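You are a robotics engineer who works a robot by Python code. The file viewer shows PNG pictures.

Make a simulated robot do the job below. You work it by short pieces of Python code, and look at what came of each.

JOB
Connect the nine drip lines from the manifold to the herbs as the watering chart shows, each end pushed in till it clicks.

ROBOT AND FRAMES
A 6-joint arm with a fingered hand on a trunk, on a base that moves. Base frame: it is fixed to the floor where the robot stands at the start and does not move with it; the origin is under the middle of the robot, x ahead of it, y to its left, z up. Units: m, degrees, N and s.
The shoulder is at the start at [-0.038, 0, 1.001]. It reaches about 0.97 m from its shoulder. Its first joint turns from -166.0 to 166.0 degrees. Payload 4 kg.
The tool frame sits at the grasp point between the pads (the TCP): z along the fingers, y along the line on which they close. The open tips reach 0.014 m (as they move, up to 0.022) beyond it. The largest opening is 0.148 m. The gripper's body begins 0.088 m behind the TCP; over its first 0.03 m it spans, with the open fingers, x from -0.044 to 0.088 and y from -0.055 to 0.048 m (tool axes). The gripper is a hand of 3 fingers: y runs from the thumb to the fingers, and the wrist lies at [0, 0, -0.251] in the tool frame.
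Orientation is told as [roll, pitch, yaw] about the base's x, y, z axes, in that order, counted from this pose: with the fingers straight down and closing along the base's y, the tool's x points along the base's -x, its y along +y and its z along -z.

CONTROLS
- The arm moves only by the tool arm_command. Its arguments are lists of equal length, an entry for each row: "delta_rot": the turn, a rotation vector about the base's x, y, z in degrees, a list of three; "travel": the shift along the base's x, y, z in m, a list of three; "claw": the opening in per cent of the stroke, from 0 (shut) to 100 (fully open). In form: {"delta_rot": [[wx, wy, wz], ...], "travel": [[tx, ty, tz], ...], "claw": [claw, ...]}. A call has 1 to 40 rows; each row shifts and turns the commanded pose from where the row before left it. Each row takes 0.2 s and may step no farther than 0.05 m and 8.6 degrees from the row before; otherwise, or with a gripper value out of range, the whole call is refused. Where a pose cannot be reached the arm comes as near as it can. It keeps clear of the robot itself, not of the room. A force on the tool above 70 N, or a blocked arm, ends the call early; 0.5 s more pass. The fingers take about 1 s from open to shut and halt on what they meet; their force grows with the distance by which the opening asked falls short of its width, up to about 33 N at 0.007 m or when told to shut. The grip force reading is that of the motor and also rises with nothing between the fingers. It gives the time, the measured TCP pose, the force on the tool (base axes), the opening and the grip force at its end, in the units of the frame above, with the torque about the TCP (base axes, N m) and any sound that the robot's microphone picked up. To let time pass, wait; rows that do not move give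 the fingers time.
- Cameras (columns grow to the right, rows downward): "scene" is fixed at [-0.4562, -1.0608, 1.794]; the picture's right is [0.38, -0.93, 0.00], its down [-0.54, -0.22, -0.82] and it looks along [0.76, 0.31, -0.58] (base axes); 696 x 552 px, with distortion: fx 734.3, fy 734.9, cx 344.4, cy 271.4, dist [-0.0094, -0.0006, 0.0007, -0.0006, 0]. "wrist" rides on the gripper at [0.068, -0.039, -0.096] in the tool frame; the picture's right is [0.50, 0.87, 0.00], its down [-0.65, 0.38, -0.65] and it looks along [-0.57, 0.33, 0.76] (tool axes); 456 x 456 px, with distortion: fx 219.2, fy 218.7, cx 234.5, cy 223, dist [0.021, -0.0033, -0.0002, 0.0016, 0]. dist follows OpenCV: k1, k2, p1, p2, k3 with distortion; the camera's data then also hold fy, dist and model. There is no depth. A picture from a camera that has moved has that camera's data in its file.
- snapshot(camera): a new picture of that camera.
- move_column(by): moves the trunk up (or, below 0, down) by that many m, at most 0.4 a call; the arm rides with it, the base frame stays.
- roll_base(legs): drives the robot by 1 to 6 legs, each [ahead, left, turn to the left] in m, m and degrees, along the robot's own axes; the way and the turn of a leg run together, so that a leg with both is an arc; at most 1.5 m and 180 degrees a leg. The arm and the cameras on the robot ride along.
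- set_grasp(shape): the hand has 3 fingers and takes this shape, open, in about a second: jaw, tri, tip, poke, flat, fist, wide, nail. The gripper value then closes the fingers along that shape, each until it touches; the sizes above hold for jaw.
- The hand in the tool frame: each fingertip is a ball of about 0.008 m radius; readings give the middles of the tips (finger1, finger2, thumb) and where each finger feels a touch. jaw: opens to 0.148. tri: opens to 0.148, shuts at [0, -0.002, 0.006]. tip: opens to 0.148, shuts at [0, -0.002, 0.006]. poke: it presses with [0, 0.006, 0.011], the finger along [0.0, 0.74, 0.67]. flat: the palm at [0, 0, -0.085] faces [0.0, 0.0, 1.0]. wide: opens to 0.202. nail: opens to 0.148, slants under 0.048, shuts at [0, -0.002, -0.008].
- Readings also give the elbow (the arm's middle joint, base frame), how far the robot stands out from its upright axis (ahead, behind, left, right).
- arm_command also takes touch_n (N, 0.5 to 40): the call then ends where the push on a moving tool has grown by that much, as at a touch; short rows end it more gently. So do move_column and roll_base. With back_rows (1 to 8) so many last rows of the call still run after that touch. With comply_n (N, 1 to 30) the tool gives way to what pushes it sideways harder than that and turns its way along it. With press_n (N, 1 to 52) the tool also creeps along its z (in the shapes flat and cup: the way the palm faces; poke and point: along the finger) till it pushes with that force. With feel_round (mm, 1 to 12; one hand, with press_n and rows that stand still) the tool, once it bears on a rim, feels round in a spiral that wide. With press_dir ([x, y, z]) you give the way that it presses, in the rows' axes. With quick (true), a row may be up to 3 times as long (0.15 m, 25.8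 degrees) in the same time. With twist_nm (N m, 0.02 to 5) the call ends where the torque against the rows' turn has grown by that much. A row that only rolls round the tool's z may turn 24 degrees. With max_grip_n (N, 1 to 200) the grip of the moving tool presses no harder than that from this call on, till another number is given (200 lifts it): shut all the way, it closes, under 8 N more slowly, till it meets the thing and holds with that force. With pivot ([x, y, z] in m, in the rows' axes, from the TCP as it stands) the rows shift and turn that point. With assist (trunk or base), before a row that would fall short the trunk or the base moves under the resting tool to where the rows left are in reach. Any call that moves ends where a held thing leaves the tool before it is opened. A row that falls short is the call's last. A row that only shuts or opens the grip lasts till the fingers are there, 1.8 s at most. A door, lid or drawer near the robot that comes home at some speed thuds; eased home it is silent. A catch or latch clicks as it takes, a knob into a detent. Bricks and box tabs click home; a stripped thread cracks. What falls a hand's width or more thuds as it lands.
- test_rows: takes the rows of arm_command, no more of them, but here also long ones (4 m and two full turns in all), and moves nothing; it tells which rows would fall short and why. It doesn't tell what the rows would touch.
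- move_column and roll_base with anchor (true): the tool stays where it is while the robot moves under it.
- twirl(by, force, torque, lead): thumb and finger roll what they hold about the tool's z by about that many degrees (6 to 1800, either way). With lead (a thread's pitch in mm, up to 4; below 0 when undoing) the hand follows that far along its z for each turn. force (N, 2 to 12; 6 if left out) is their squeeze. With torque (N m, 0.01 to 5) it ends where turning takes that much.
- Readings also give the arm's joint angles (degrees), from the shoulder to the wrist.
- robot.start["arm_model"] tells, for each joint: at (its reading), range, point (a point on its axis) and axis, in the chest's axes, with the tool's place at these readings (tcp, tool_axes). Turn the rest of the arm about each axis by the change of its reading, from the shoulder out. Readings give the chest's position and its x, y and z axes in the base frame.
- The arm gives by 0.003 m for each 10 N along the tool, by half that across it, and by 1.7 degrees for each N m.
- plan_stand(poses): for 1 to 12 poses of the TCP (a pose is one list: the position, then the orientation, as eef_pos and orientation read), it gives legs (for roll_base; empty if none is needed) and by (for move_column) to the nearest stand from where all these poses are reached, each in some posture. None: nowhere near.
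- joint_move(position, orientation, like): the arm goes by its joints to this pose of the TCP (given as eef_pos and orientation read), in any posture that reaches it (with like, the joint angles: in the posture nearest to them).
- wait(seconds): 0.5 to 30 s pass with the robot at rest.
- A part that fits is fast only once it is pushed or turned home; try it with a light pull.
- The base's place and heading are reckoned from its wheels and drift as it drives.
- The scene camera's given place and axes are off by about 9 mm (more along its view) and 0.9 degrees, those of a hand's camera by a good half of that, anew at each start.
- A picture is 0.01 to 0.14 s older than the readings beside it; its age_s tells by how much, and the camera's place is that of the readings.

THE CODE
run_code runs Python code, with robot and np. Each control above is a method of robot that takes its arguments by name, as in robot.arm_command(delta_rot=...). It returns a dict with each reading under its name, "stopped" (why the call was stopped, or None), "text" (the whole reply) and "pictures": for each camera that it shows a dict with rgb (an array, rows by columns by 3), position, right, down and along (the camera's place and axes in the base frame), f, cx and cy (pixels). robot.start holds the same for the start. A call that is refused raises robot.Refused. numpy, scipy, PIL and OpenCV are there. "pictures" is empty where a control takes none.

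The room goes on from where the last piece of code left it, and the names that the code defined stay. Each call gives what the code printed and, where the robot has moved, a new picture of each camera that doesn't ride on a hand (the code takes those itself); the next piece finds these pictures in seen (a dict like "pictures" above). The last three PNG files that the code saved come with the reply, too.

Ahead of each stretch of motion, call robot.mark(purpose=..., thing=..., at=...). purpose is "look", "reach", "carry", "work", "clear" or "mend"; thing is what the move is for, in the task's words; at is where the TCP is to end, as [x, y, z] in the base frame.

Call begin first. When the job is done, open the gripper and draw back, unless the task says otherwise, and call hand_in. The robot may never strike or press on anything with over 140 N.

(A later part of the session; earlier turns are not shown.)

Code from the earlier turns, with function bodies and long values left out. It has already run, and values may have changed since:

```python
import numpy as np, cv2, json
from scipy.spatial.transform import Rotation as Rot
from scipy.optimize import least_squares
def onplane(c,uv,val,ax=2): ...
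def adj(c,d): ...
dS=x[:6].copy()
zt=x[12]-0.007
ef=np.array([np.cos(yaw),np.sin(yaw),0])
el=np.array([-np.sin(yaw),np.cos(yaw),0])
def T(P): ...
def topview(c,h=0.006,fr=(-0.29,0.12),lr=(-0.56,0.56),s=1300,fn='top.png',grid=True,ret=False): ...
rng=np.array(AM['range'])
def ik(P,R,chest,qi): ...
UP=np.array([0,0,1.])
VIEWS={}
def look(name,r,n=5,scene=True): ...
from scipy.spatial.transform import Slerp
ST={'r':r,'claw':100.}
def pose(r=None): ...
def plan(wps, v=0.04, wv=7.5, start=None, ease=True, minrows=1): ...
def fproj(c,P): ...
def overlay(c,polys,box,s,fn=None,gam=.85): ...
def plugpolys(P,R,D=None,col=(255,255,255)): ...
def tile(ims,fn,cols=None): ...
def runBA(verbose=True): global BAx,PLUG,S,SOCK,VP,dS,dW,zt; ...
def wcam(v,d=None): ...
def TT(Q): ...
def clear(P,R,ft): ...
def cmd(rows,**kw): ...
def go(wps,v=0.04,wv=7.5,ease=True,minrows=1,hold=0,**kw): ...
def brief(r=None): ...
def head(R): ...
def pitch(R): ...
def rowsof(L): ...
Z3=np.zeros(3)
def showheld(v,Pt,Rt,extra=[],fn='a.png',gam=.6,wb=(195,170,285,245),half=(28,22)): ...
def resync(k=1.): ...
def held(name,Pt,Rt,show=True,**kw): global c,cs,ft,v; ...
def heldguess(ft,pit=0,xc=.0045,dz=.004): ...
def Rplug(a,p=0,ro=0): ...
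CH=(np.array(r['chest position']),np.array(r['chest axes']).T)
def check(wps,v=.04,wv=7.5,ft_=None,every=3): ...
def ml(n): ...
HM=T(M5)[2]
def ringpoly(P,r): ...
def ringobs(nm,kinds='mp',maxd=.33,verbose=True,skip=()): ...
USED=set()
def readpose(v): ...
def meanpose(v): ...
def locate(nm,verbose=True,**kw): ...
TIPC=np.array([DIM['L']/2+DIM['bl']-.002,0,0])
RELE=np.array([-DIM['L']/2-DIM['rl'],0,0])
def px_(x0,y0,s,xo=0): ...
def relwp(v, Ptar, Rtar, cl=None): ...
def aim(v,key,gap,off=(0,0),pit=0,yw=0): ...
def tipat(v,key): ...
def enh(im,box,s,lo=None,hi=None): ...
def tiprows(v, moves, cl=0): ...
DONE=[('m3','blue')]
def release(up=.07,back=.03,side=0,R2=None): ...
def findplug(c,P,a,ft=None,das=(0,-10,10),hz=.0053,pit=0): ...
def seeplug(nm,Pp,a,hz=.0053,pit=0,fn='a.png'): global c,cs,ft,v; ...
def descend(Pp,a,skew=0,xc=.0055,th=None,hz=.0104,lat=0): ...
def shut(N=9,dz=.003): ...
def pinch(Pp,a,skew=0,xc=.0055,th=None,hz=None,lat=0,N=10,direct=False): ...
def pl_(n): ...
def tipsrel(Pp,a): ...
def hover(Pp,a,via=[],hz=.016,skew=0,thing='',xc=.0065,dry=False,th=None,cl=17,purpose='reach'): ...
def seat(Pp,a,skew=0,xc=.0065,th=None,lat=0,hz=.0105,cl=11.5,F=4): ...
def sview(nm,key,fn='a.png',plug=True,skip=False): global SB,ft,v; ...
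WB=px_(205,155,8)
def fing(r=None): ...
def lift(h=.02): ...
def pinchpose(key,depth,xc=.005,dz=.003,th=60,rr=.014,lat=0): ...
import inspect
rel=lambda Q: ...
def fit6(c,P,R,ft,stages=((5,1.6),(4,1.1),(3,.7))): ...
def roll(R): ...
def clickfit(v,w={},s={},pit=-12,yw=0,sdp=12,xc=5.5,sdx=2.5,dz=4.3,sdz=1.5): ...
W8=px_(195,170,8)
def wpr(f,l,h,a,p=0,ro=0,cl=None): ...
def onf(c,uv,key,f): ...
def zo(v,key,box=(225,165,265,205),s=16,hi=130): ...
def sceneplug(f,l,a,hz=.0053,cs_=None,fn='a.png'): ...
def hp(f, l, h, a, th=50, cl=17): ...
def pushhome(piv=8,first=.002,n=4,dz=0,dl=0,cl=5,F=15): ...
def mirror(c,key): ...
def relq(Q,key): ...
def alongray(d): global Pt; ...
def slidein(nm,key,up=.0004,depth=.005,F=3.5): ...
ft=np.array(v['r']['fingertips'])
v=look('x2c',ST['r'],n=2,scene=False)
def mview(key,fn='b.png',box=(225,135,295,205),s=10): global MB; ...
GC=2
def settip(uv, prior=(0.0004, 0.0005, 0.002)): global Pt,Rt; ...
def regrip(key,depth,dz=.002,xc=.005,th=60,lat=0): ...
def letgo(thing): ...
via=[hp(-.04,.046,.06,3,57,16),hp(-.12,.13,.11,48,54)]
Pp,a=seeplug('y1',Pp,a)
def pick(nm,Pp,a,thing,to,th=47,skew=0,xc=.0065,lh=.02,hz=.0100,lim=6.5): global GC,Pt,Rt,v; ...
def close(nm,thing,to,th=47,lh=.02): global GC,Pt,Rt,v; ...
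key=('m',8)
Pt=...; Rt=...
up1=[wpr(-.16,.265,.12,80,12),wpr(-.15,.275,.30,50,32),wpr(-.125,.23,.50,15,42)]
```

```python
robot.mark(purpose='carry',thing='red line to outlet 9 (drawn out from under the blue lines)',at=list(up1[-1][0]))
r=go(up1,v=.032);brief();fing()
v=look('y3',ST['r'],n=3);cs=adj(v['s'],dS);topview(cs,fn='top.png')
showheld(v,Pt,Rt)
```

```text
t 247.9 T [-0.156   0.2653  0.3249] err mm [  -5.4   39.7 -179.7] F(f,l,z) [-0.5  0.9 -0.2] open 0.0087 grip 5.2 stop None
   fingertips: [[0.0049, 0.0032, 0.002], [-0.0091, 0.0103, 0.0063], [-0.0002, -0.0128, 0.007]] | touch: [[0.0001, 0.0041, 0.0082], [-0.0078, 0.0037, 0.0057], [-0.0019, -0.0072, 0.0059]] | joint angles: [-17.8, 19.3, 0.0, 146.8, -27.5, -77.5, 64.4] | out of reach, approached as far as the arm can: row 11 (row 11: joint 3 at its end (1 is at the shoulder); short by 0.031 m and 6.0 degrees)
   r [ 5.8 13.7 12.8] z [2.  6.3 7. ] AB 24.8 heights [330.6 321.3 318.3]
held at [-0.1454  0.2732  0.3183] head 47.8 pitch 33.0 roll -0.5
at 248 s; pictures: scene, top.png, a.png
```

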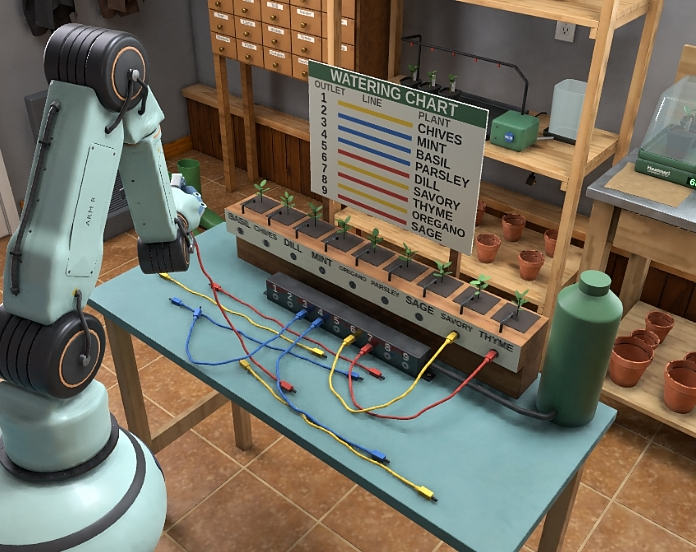

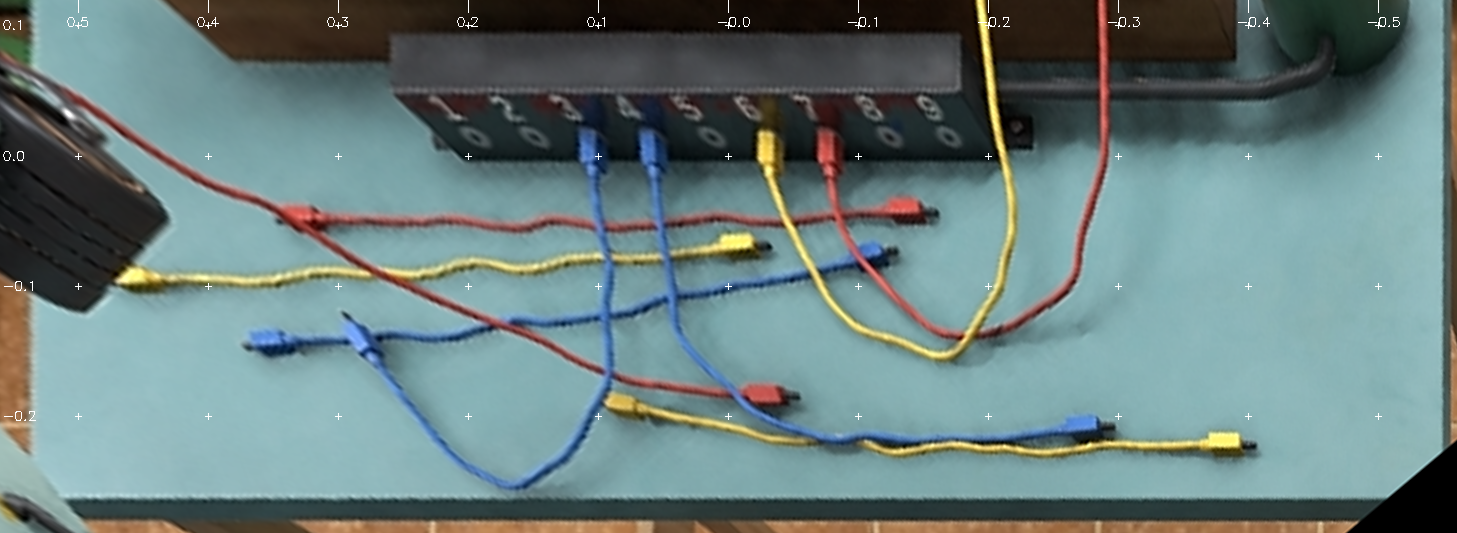

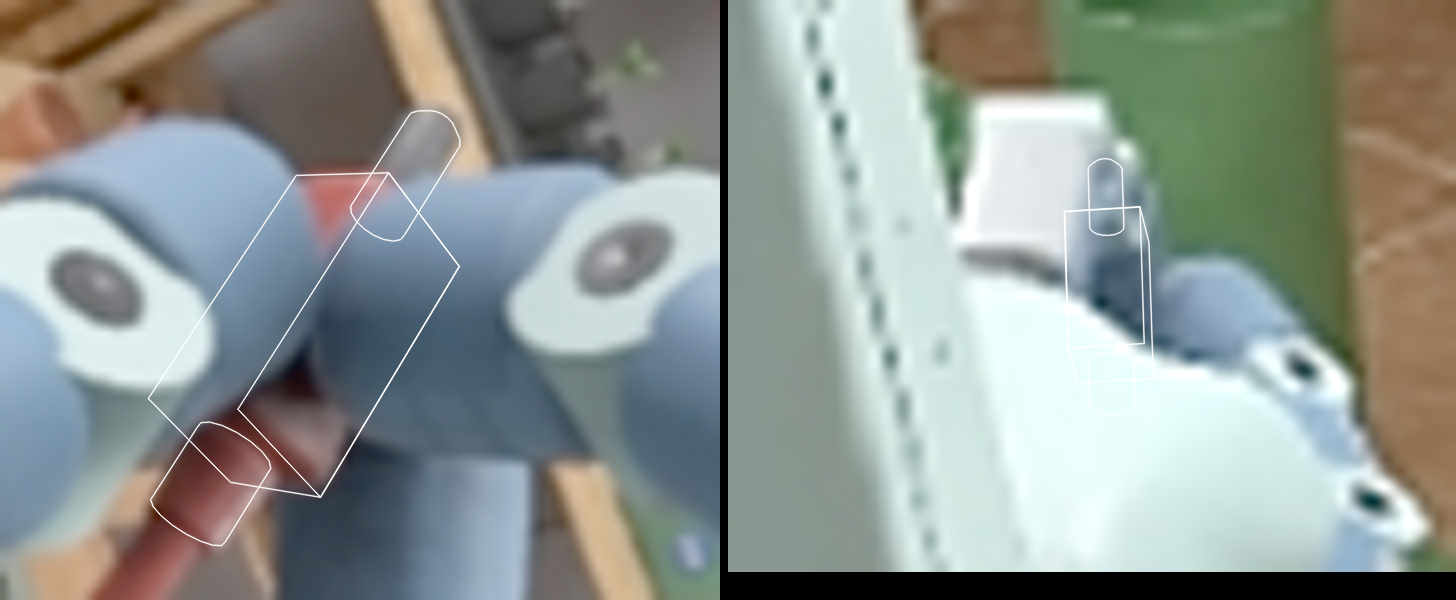

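```python
ST['cmd']=pose(ST['r'])
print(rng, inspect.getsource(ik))
q0_=np.array(ST['r']['joint angles'])
print('shoulder',T(np.array(ST['r']['chest position'])),T(np.array(ST['r']['elbow'])))
for f,l,h,a_,p in[(-.145,.36,.40,45,25),(-.14,.33,.50,30,20),(-.14,.33,.52,30,30),(-.12,.15,.55,15,25),(-.12,0,.55,0,25),(-.12,0,.55,0,15),(-.10,0,.56,0,25),(-.10,-.2,.55,-10,25),(-.09,-.45,.52,-15,25),(-.09,-.45,.52,-30,25),(-.08,-.35,.38,-15,20),(-.08,-.25,.27,-5,12)]:
    P_,R_,_=wpr(f,l,h,a_,p);q,e=ik(P_,R_,CH,q0_);q0_=q;print((f,l,h,a_,p),q.round(),round(e,4))
```

```text
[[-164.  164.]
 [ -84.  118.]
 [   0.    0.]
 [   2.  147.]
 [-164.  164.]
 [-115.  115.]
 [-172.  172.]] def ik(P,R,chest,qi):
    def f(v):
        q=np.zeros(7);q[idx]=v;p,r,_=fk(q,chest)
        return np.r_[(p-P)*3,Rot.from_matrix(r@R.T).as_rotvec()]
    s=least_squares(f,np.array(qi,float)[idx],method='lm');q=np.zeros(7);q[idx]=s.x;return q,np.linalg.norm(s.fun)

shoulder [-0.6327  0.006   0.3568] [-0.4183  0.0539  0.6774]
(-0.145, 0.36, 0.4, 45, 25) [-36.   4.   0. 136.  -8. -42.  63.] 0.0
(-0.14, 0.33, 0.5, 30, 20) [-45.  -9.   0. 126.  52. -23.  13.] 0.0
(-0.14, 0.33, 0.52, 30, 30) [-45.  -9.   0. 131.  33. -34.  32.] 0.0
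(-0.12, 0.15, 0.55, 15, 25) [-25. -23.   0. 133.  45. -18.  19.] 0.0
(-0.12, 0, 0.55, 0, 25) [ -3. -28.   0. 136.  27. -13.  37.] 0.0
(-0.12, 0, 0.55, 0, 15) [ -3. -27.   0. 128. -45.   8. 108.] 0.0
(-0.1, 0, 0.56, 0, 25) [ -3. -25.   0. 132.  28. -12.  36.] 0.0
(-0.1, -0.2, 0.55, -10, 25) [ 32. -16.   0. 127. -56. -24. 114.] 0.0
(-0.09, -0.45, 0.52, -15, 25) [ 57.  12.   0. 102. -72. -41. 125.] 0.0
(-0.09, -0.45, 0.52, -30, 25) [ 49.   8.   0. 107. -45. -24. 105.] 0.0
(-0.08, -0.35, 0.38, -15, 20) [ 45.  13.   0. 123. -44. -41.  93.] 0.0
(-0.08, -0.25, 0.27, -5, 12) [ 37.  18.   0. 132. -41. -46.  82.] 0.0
at 248 s; pictures: none, as the robot has not moved
```

```python
up2=[wpr(-.145,.35,.40,42,27),wpr(-.13,.335,.53,25,32)]
rows=check(up2,v=.02)
tr=robot.test_rows(**rows);print(tr['text'][:300])
robot.mark(purpose='carry',thing='red line to outlet 9 (drawn out from under the blue lines)',at=list(up2[-1][0]))
r=cmd(rows);brief();fing()
v=look('y4',ST['r'],n=3);cs=adj(v['s'],dS);topview(cs,fn='top.png')
```

```text
rows 14 min [-49.  -6.   0. 128. -26. -75.  25.] max [-20.  18.   0. 146.  43. -38.  66.] step 8.0 ikerr 0.0000 {}
every row is in reach
fingertips at the last pose, as now bent (base frame): [[0.646, -0.217, 1.342], [0.65, -0.229, 1.332], [0.648, -0.206, 1.33]]
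t 251.0 T [-0.1453  0.3333  0.5359] err mm [-2.1  2.1 -1. ] F(f,l,z) [ 0.1  0.3 -0.1] open 0.0087 grip 4.9 stop None
   fingertips: [[0.0049, 0.0032, 0.002], [-0.0091, 0.0103, 0.0063], [-0.0002, -0.0128, 0.007]] | touch: [[0.0004, 0.0052, 0.0108], [-0.0066, 0.004, 0.0051], [-0.002, -0.007, 0.0062]] | joint angles: [-48.8, -6.3, 0.0, 128.1, 43.3, -40.4, 25.0]
   r [ 5.8 13.7 12.8] z [2.  6.3 7. ] AB 24.8 heights [541.5 532.  529.3]
at 254 s; pictures: scene, top.png
```

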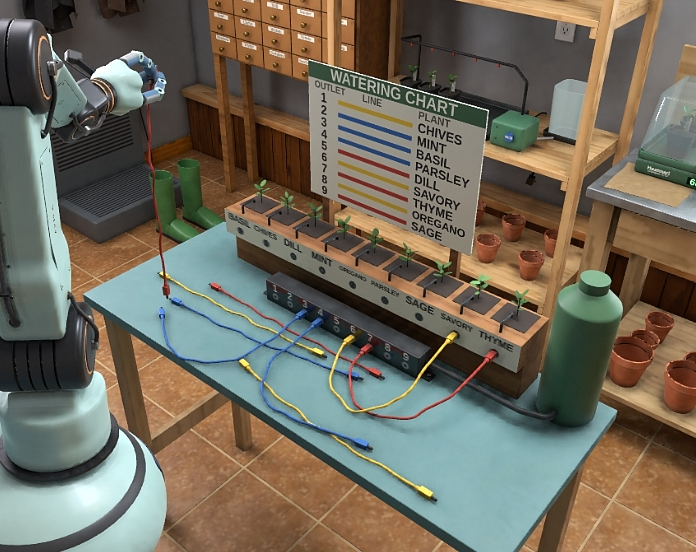

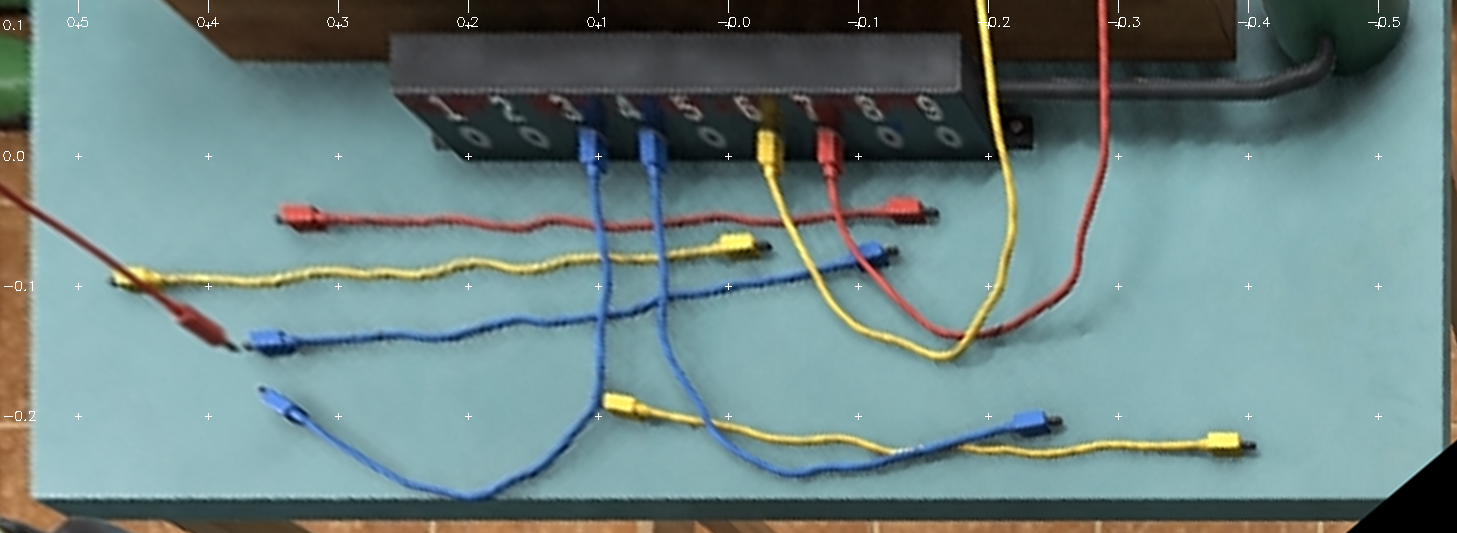

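```python
def smooth(wps,v=.04,wv=6,ramp=(5,5),cl=None):
    fine=plan(wps,v/8,wv/8,start=ST['cmd'],ease=False);n=len(fine['claw'])
    P=np.vstack([Z3,np.cumsum(fine['travel'],0)]);Rl=[Rot.identity()]
    for w in fine['delta_rot']: Rl.append(Rot.from_rotvec(w,degrees=True)*Rl[-1])
    for N in range(2,200):
        t=np.arange(N)+.5;g=np.minimum(1,np.minimum(np.sin(np.minimum(t/max(ramp[0],1e-6),1)*np.pi/2),np.sin(np.minimum((N-t)/max(ramp[1],1e-6),1)*np.pi/2)))
        if g.sum()>=n/8: break
    s=np.r_[0,np.cumsum(g)]/g.sum()*n;s[-1]=n
    PP=np.c_[[np.interp(s,np.arange(n+1),P[:,k]) for k in range(3)]].T;RR=Slerp(np.arange(n+1),Rot.concatenate(Rl))(s)
    claw=[float(cl)]*N if cl is not None else [float(x) for x in np.interp(s[1:],np.arange(1,n+1),fine['claw'])]
    return dict(travel=np.diff(PP,axis=0).tolist(),delta_rot=np.degrees((RR[1:]*RR[:-1].inv()).as_rotvec()).tolist(),claw=claw)
def test(rows,ft_=None):
    P,R=ST['cmd'];q=np.array(ST['r']['joint angles']);Q=[];worst={}
    for t,w in zip(rows['travel'],rows['delta_rot']):
        P=P+t;R=Rot.from_rotvec(w,degrees=True).as_matrix()@R;q,e=ik(P,R,CH,q);Q.append(q)
        for k,(d,n) in clear(P,R,ft if ft_ is None else ft_).items():
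            if k not in worst or d<worst[k][0]: worst[k]=(float(d),n,len(Q))
    Q=np.array(Q);print('rows',len(Q),'min',Q.min(0).round(),'max',Q.max(0).round(),'step',np.abs(np.diff(Q,axis=0)).max().round(1),worst)
    t=robot.test_rows(**{k:a[:40] for k,a in rows.items()})['text'].split('\n')[0];print(t);return t.startswith('every') and Q[:,3].max()<146.5 and all(w[0]>2 for w in worst.values())
def run(rows,**kw):
    while len(rows['claw'])>0:
        r=cmd({k:a[:40] for k,a in rows.items()},**kw);rows={k:a[40:] for k,a in rows.items()}
        if 'out of reach' in r['text']: ST['cmd']=pose(r);break
        if r['stopped']: break
    brief();fing();return r
over=[wpr(-.105,.10,.555,8,32),wpr(-.095,-.2,.555,-12,30),wpr(-.082,-.44,.53,-22,30),wpr(-.08,-.465,.49,-22,30)]
rows=smooth(over,.04,cl=GC,ramp=(6,7))
if test(rows):
    robot.mark(purpose='carry',thing='red line to outlet 9',at=list(over[-1][0]));r=run(rows)
    v=look('y5',ST['r'],n=3);topview(adj(v['s'],dS),fn='top.png')
```

```text
rows 26 min [-48. -24.   0. 107. -51. -40.  24.] max [ 53.  15.   0. 137.  43. -23. 108.] step 10.5 {}
would fall short: row 15, 16, 17, 18, 19, 20, 21, 22, 23, 24, 25 (row 15: the arm would meet the robot's body; short by 0.015 m and 1.0 degrees; another posture of the arm reaches the last pose; with assist the robot looks for a place from which the rows are in reach)
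at 254 s; pictures: scene
```

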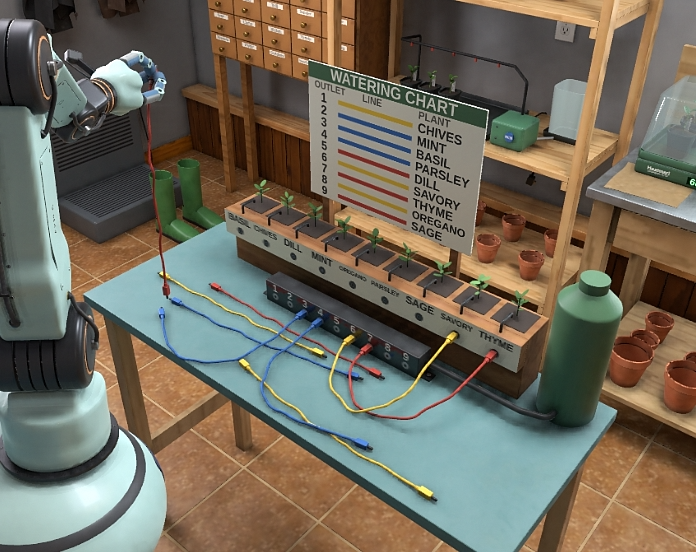

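```python
for f1,h1,p1 in[(-.06,.57,32),(-.04,.575,32),(-.02,.58,30)]:
    over=[wpr(f1-.01,.12,h1,8,p1),wpr(f1,-.05,h1,0,p1),wpr(f1,-.25,h1,-10,p1),wpr(-.078,-.44,.535,-20,30),wpr(-.08,-.465,.49,-20,30)]
    rows=smooth(over,.04,cl=GC,ramp=(6,7))
    if test(rows): print(f1);break
```

```text
rows 26 min [-48. -18.   0. 105. -55. -42.  22.] max [ 54.  16.   0. 131.  45. -23. 112.] step 13.8 {}
every row is in reach
-0.06
at 254 s; pictures: scene
```

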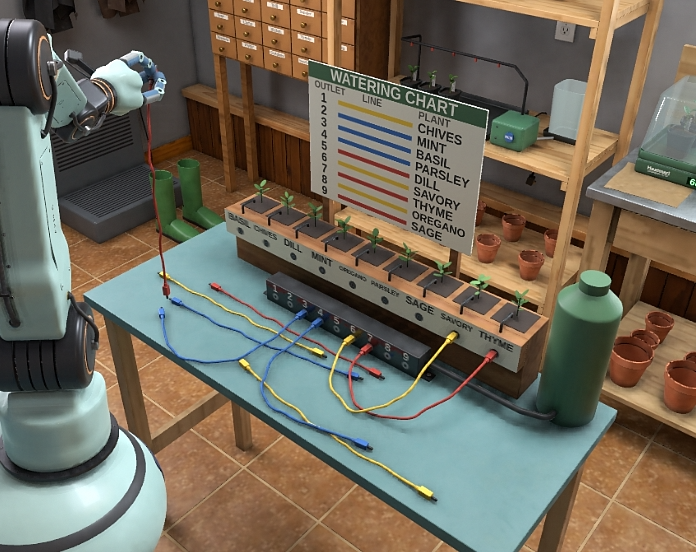

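```python
robot.mark(purpose='carry',thing='red line to outlet 9',at=list(over[-1][0]));r=run(rows)
v=look('y5',ST['r'],n=2);cs=adj(v['s'],dS);topview(cs,fn='top.png');showheld(v,Pt,Rt)
```

```text
t 259.2 T [-0.0931 -0.4589  0.4985] err mm [-2.4  0.1  1.2] F(f,l,z) [-0.2  0.4 -1.1] open 0.0087 grip 4.8 stop None
   fingertips: [[0.0049, 0.0032, 0.002], [-0.0091, 0.0103, 0.0063], [-0.0002, -0.0128, 0.007]] | touch: [[0.0003, 0.0056, 0.0104], [-0.0067, 0.0038, 0.0058], [-0.0022, -0.0073, 0.0055]] | joint angles: [54.4, 15.5, 0.0, 106.0, -51.7, -42.2, 106.8]
   r [ 5.8 13.7 12.8] z [2.  6.3 7. ] AB 24.8 heights [504.  494.4 491.6]
held at [-0.0817 -0.4652  0.4908] head -20.1 pitch 30.0 roll 0.2
at 261 s; pictures: scene, top.png, a.png
```

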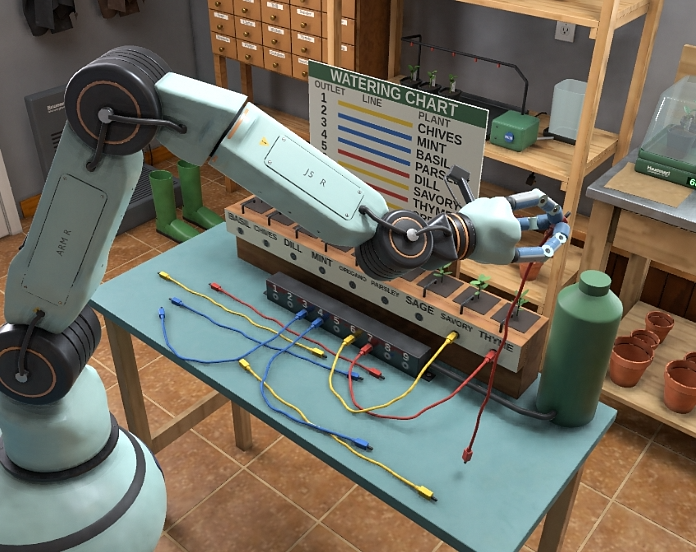

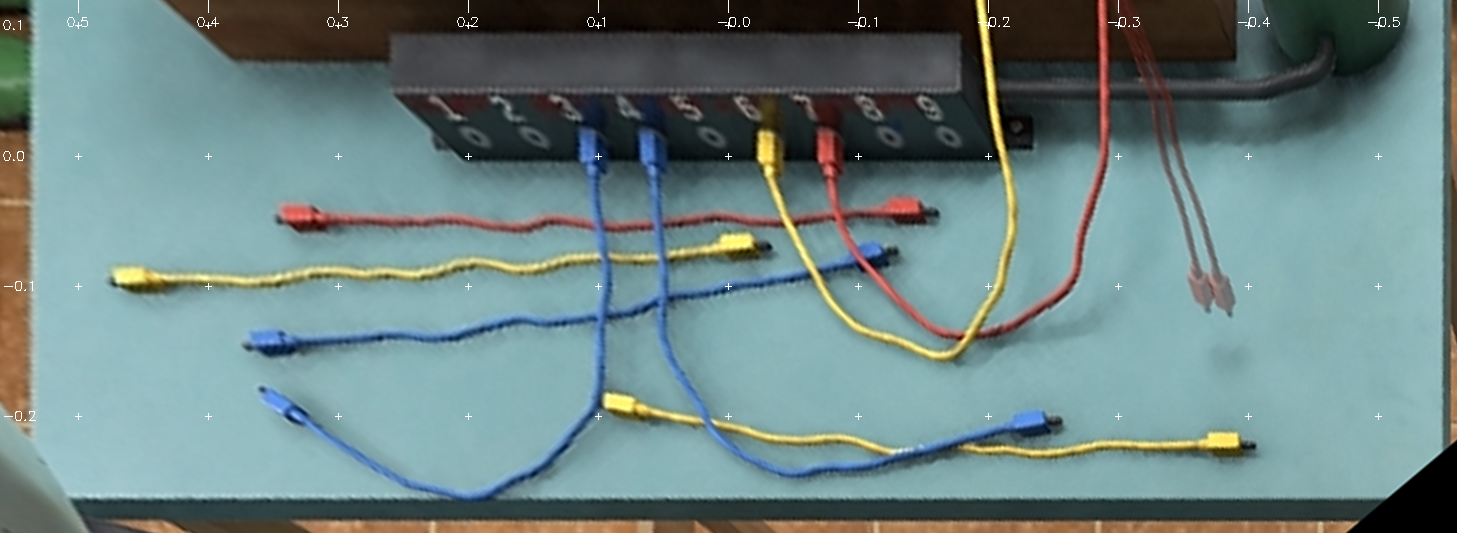

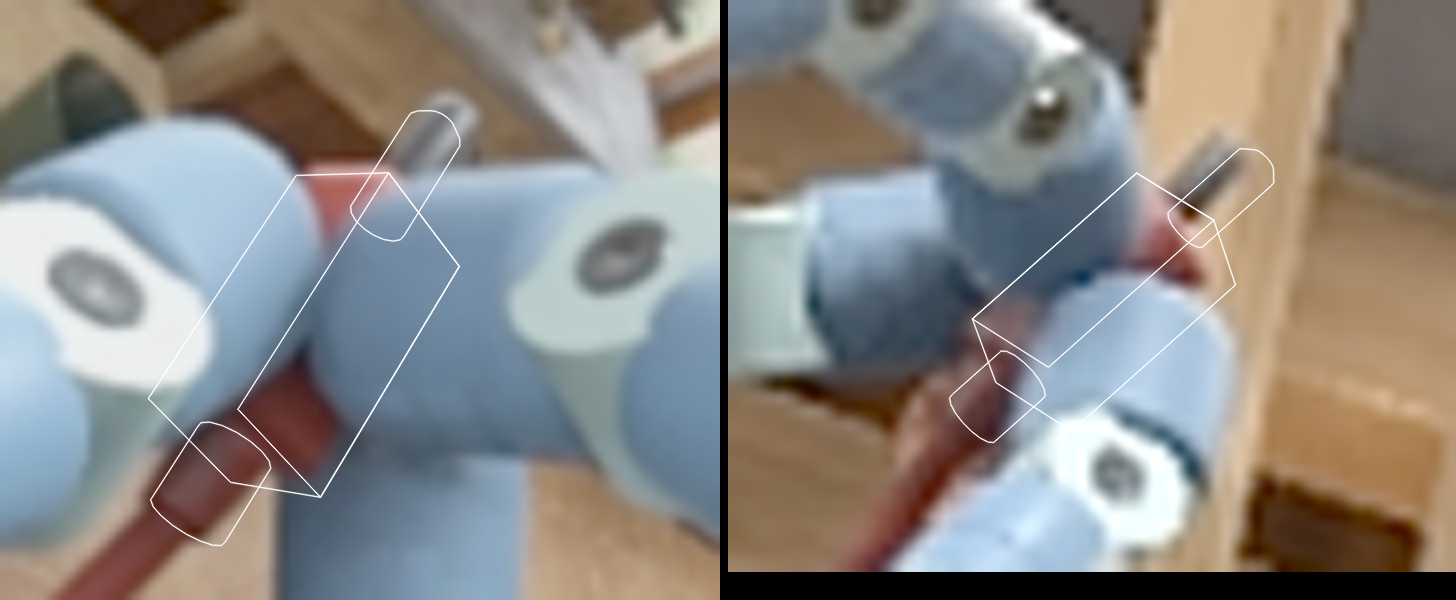

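```python
def redblob(im,box,col='r'):
    x0,y0,x1,y1=box;a=im[y0:y1,x0:x1].astype(int)
    m={'r':(a[...,0]-a[...,1]>50),'b':(a[...,2]-a[...,1]>35)&(a[...,2]-a[...,0]>60),'y':(a[...,0]-a[...,2]>60)&(a[...,1]-a[...,2]>50)}[col]
    d=cv2.distanceTransform(m.astype(np.uint8),cv2.DIST_L2,3);d=cv2.GaussianBlur(d,(0,0),1.5);y,x=np.unravel_index(d.argmax(),d.shape);return x+x0,y+y0
for i in range(10):
    s_=robot.snapshot(camera='scene');im=s_['pictures']['scene']['rgb'];u=redblob(im,(430,430,540,510));print(s_.get('time'),u,T(onplane(cs,u,zt+.035)).round(3))
```

```text
None (np.int64(481), np.int64(462)) [-0.129 -0.43   0.035]
None (np.int64(481), np.int64(462)) [-0.129 -0.43   0.035]
None (np.int64(481), np.int64(462)) [-0.129 -0.43   0.035]
None (np.int64(481), np.int64(462)) [-0.129 -0.43   0.035]
None (np.int64(481), np.int64(462)) [-0.129 -0.43   0.035]
None (np.int64(481), np.int64(462)) [-0.129 -0.43   0.035]
None (np.int64(481), np.int64(462)) [-0.129 -0.43   0.035]
None (np.int64(481), np.int64(462)) [-0.129 -0.43   0.035]
None (np.int64(481), np.int64(462)) [-0.129 -0.43   0.035]
None (np.int64(481), np.int64(462)) [-0.129 -0.43   0.035]
at 264 s; pictures: none, as the robot has not moved
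```

```python
l0=T(SOCK[key])[1];resync()
down=[wpr(-.08,-.455,.455,-19,28),wpr(-.078,-.40,.405,-15,25),wpr(-.075,-.31,.315,-8,18),wpr(-.068,-.22,.205,-2,9),wpr(-.055,-.183,.085,0,2),wpr(-.032,l0,HM+.001,0,0)]
rows=smooth(down,.028,cl=GC,ramp=(2,4))
if test(rows):
    robot.mark(purpose='carry',thing='red line to outlet 9',at=list(down[-1][0]));r=run(rows)
    sview('y6',key);mview(key);topview(adj(v['s'],dS),fn='top.png')
```

```text
rows 23 min [ 24.  16.   0. 107. -51. -50.  66.] max [ 54.  52.   0. 131. -23. -42. 106.] step 3.8 {'table': (16.9, 'th2', 23)}
every row is in reach
t 268.7 T [-0.0398 -0.1756  0.035 ] err mm [-0.3  1.3 -0.1] F(f,l,z) [ 0.2  0.7 -0.1] open 0.0083 grip 5.0 stop None
   fingertips: [[0.0049, 0.0032, 0.002], [-0.0091, 0.0103, 0.0063], [-0.0002, -0.0128, 0.007]] | touch: [[-0.0005, 0.0037, 0.0086], [-0.0062, 0.0054, 0.0061], [-0.002, -0.0065, 0.0063]] | joint angles: [24.1, 51.7, 0.0, 118.5, -24.0, -49.6, 65.5]
   r [ 5.8 13.7 12.8] z [2.  6.3 7. ] AB 24.8 heights [38.5 28.9 25.6]
located by 3 rings: shift [-0.4 -0.   0.2] sd [0.2 0.2 0.2] rot [-0.01 -0.04  0.02] res 0.4
tip from socket (f,l,h) mm [-10.8   0.5   0.1]
at 269 s; pictures: scene, a.png, b.png, top.png
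```

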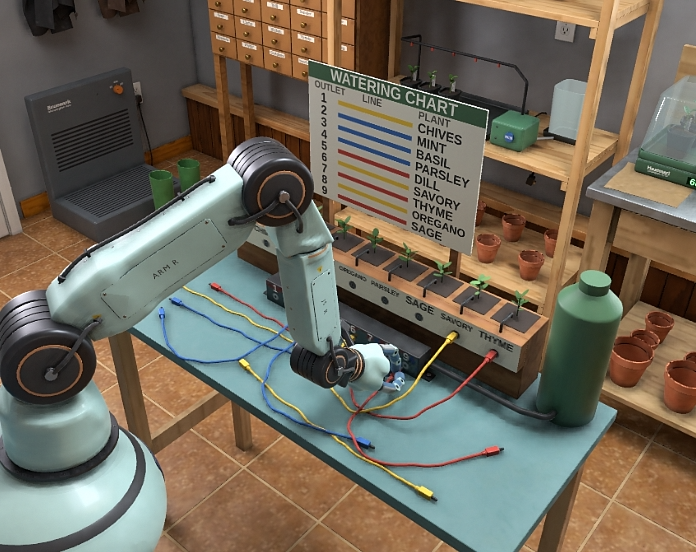

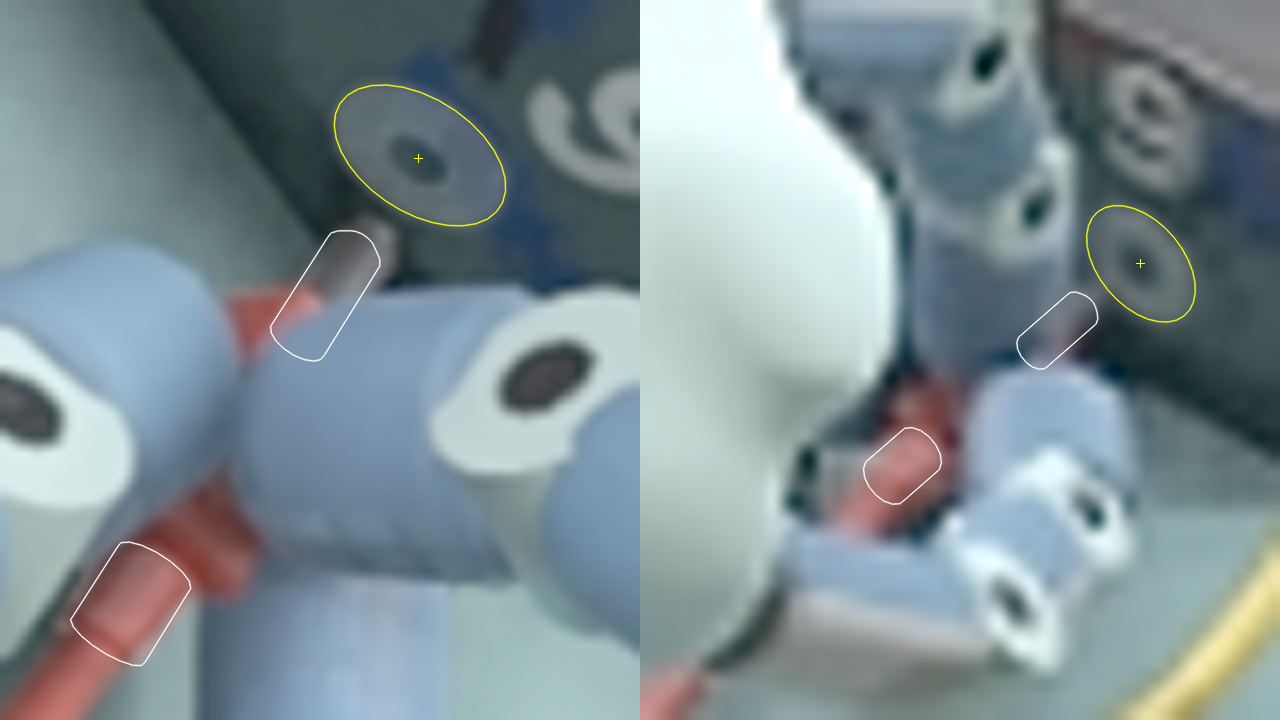

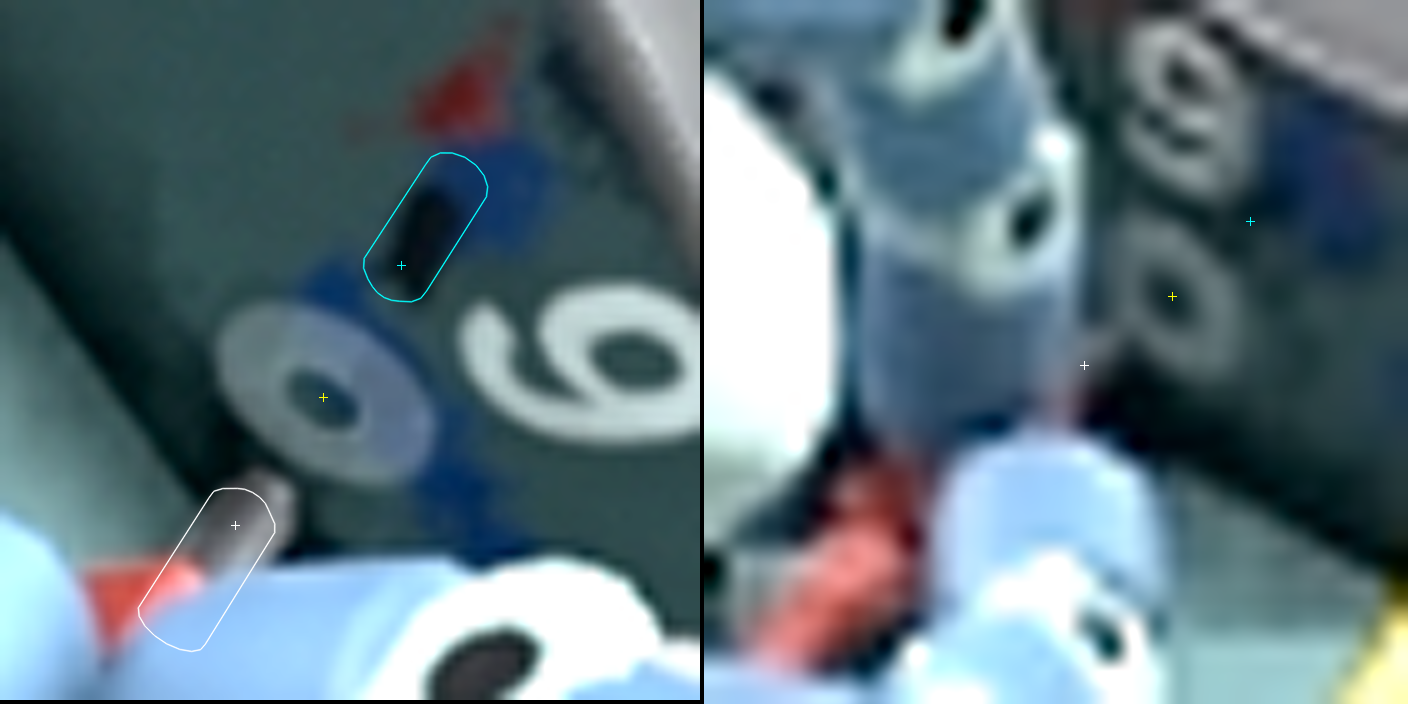

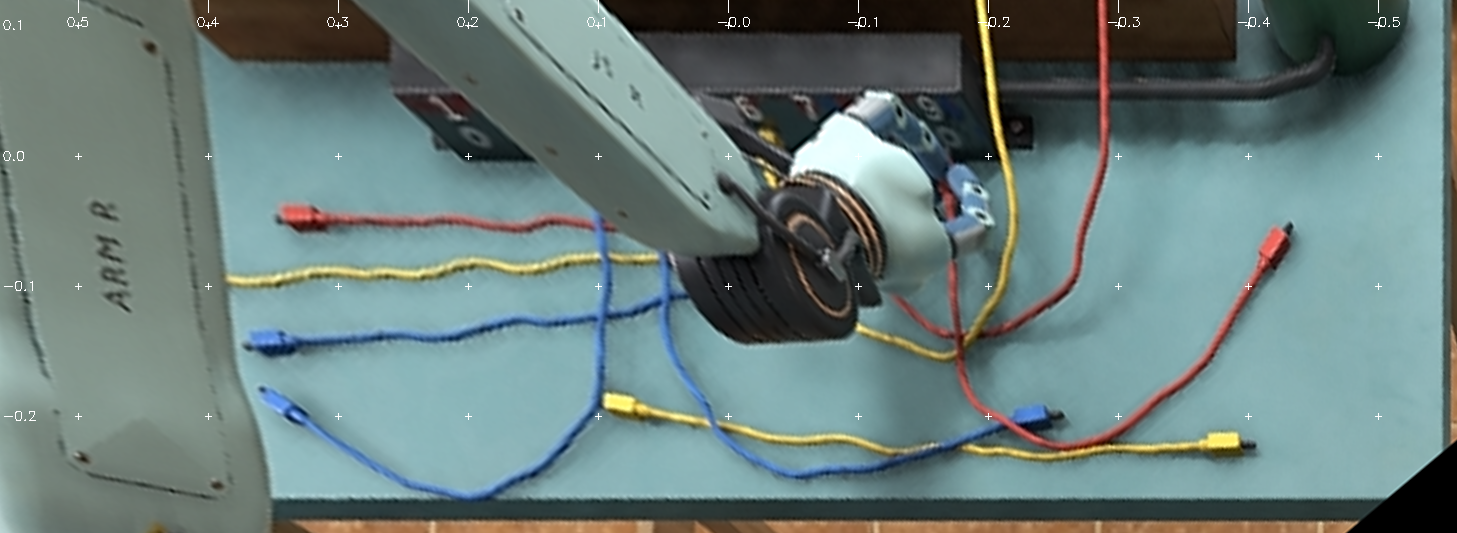

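```python
def tipfit(key,tip,mir=None,rel=None,sc=None,sray=.0012):
    # new plug pose from clicks: tip and its mirror image (hand camera), end of the strain relief, tip in the scene picture
    global Pt,Rt
    P,R=meanpose(v);c=wcam(v);cs=adj(v['s'],dS);M=np.eye(3)-2*np.outer(ef,ef);P0_,R0_=Pt,Rt
    piv=P0_+R0_@np.array([-.006,0,.004])
    def g(x):
        R2=R0_@Rot.from_rotvec([0,x[3],x[4]]).as_matrix();return piv+R0_@x[:3]-R2@np.array([-.006,0,.004]),R2
    def res(x):
        p,r_=g(x);t=P+R@(p+r_@TIPC);o=[x[0]/.0015,x[1]/.0006,x[2]/.0007,x[3]/.1,x[4]/.08]+list((fproj(c,t)[0]-tip)/.35)
        if mir is not None: o+=list((fproj(c,SOCK[key]+(t-SOCK[key])@M)[0]-mir)/.7)
        if rel is not None: o+=list((fproj(c,P+R@(p+r_@RELE))[0]-rel)/.9)
        if sc is not None: o+=list((fproj(cs,t)[0]-sc)/.7)
        return o
    s=least_squares(res,np.zeros(5),x_scale=[.001]*3+[.05]*2);Pt,Rt=g(s.x);Rw=R@Rt
    print('shift',(s.x[:3]*1e3).round(1),'pitch down, yaw',np.degrees(s.x[3:]).round(1),'res',s.fun.round(1),'head %.1f pitch %.1f'%(head(Rw),pitch(Rw)));tipat(v,key)
tipfit(key,MB(258,508),mir=MB(409,272),rel=WB(100,642))
mview(key)
```

```text
shift [ 0.7 -0.2 -0.3] pitch down, yaw [-4.4  1.3] res [ 0.5 -0.3 -0.4 -0.8  0.3 -0.3  0.5  0.4 -0.8  1.1 -1.6] head 1.6 pitch 4.4
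tip from socket (f,l,h) mm [-9.8  1.   2. ]
at 269 s; pictures: b.png
```

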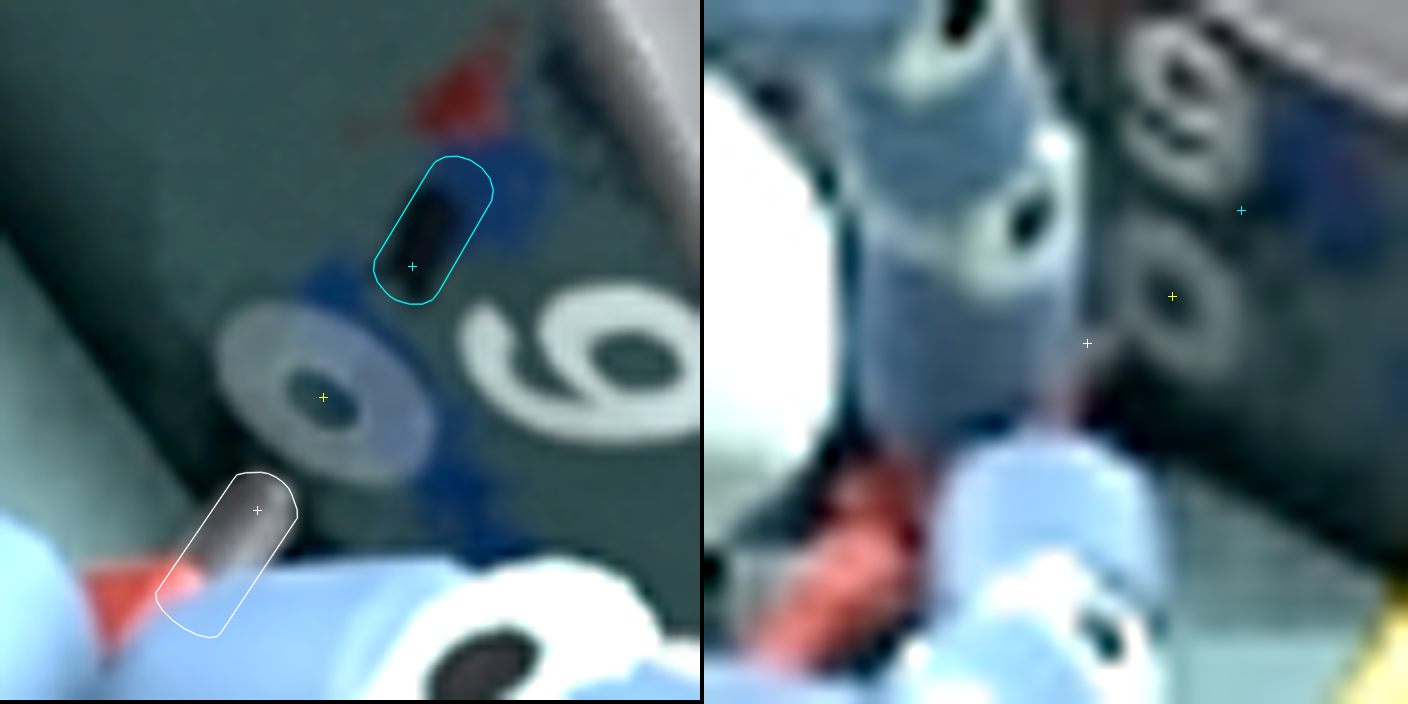

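```python
alongray(.0006)
robot.mark(purpose='work',thing='red line into outlet 9',at=list(SOCK[key]-ef*.015+UP*.01))
w=aim(v,key,.003,off=(0,0),pit=2,yw=1)
r=go([(w[0],w[1],GC)],v=.004,wv=3);brief();fing()
sview('y7',key);mview(key,box=(228,155,278,205),s=14)
```

```text
t 269.8 T [-0.0326 -0.1748  0.0335] err mm [ 0.2  2.4 -1.3] F(f,l,z) [-1.1 -0.2 -0.8] open 0.0083 grip 5.0 stop None
   fingertips: [[0.0049, 0.0032, 0.002], [-0.0091, 0.0103, 0.0063], [-0.0002, -0.0128, 0.007]] | touch: [[-0.0001, 0.0046, 0.0085], [-0.0077, 0.0052, 0.006], [-0.0023, -0.0073, 0.0059]] | joint angles: [23.1, 50.8, 0.0, 116.8, -23.6, -44.5, 66.9]
   r [ 5.8 13.7 12.8] z [2.  6.3 7. ] AB 24.8 heights [36.7 27.3 24.1]
located by 1 rings: shift [-0.3  0.1 -0.2] sd [0.7 0.6 1.2] rot [-0.  0.  0.] res 0.0
tip from socket (f,l,h) mm [-2.1  1.1 -0.9]
at 270 s; pictures: scene, a.png, b.png
```

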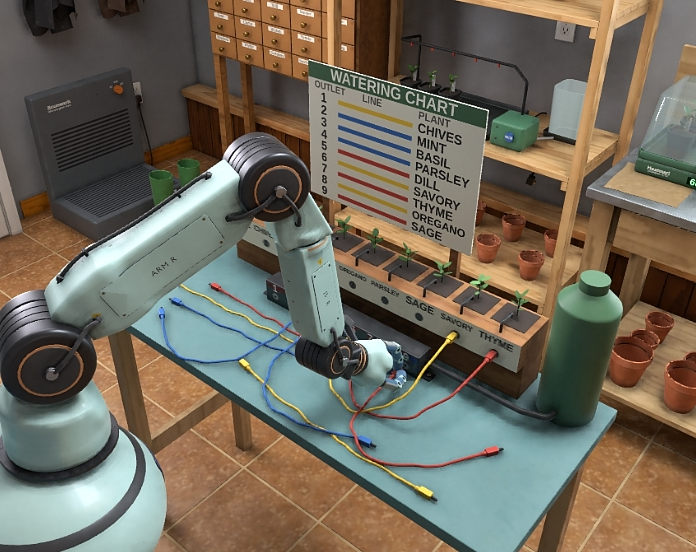

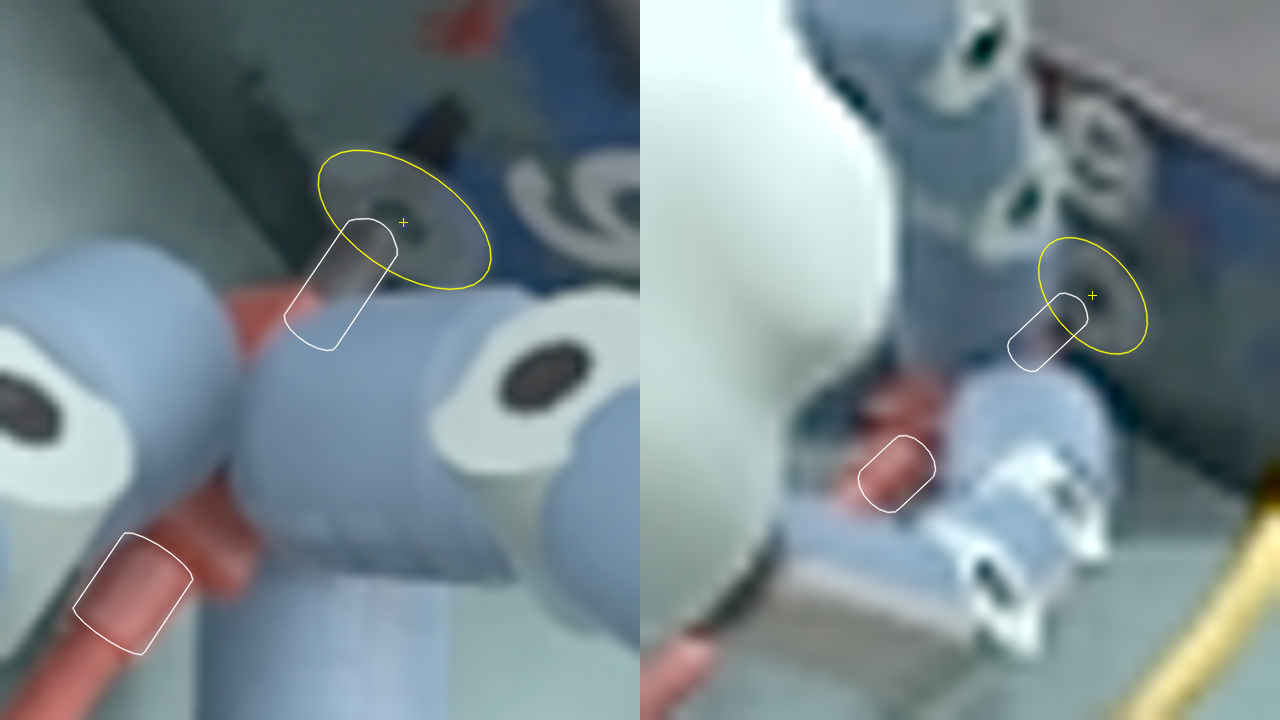

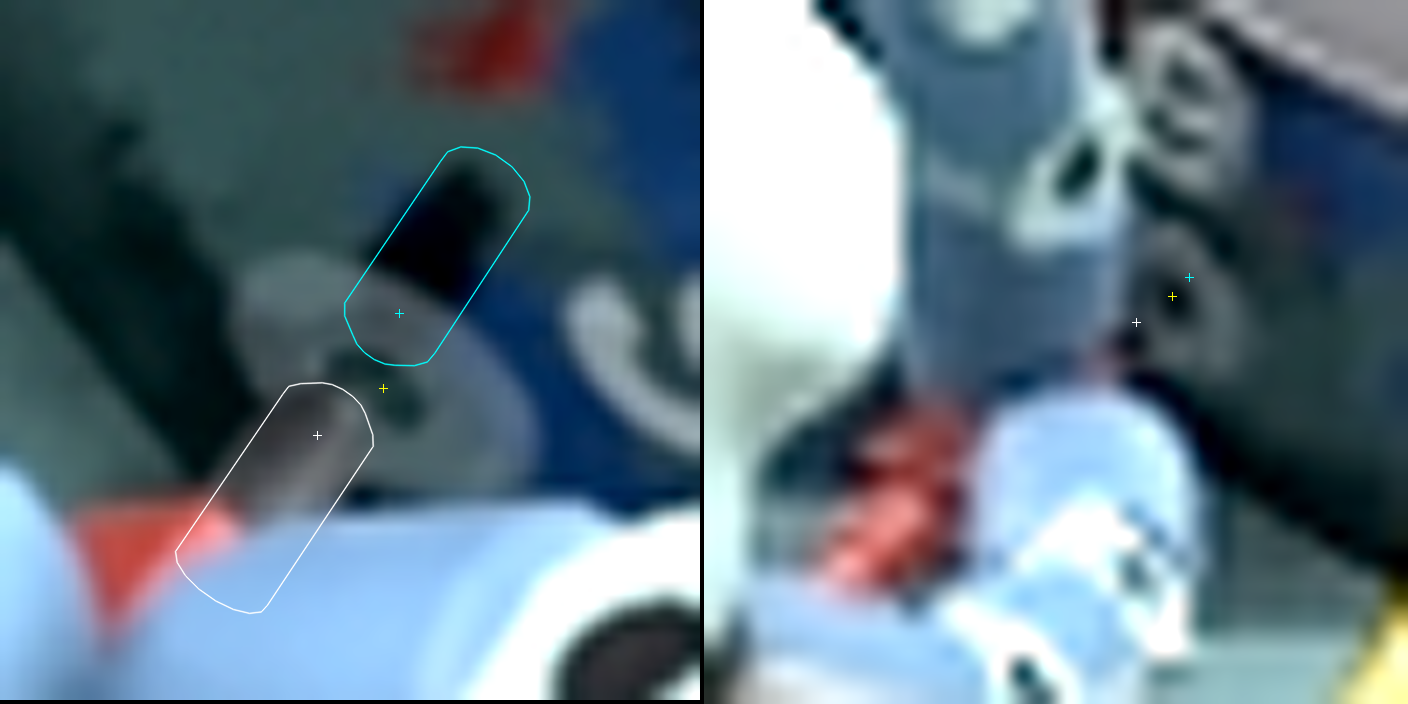

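```python
r=cmd(rowsof([(-el*.0011+UP*.0006,GC),(Z3,GC),(ef*.002,GC),(ef*.002,GC),(ef*.002,GC),(ef*.0015,GC)]),touch_n=4);brief();fing()
sview('y8',key,skip=True)
tile([zo(VIEWS['y7'],key,box=(230,165,270,205)),zo(v,key,box=(230,165,270,205))],'b.png')
P,R=meanpose(v);print('tips rel socket',((TT(P+ft@R.T)-T(SOCK[key]))*1e3).round(1))
```

```text
t 271.4 T [-0.0271 -0.1765  0.0356] err mm [-1.9  2.3  0.2] F(f,l,z) [-3.7 -0.5 -0.2] open 0.0082 grip 4.9 stop None
   fingertips: [[0.0041, 0.0022, 0.0037], [-0.0087, 0.0086, 0.0059], [-0.0002, -0.0128, 0.007]] | touch: [-, [-0.0072, 0.0038, 0.0063], [-0.002, -0.007, 0.0058]] | joint angles: [22.9, 50.8, 0.0, 115.7, -23.9, -43.3, 67.5]
   r [ 4.7 12.2 12.8] z [3.7 5.9 7. ] AB 23.1 heights [36.8 29.3 26.1]
located by 2 rings: shift [0.  0.2 0.3] sd [0.2 0.2 0.2] rot [ 0.01 -0.02 -0.01] res 0.1
tip from socket (f,l,h) mm [ 3.7 -0.   1.8]
tips rel socket [[-21.    2.3  15.6]
 [-25.2  -9.3   8.1]
 [-24.9  13.5   5. ]]
at 271 s; pictures: scene, a.png, b.png
```

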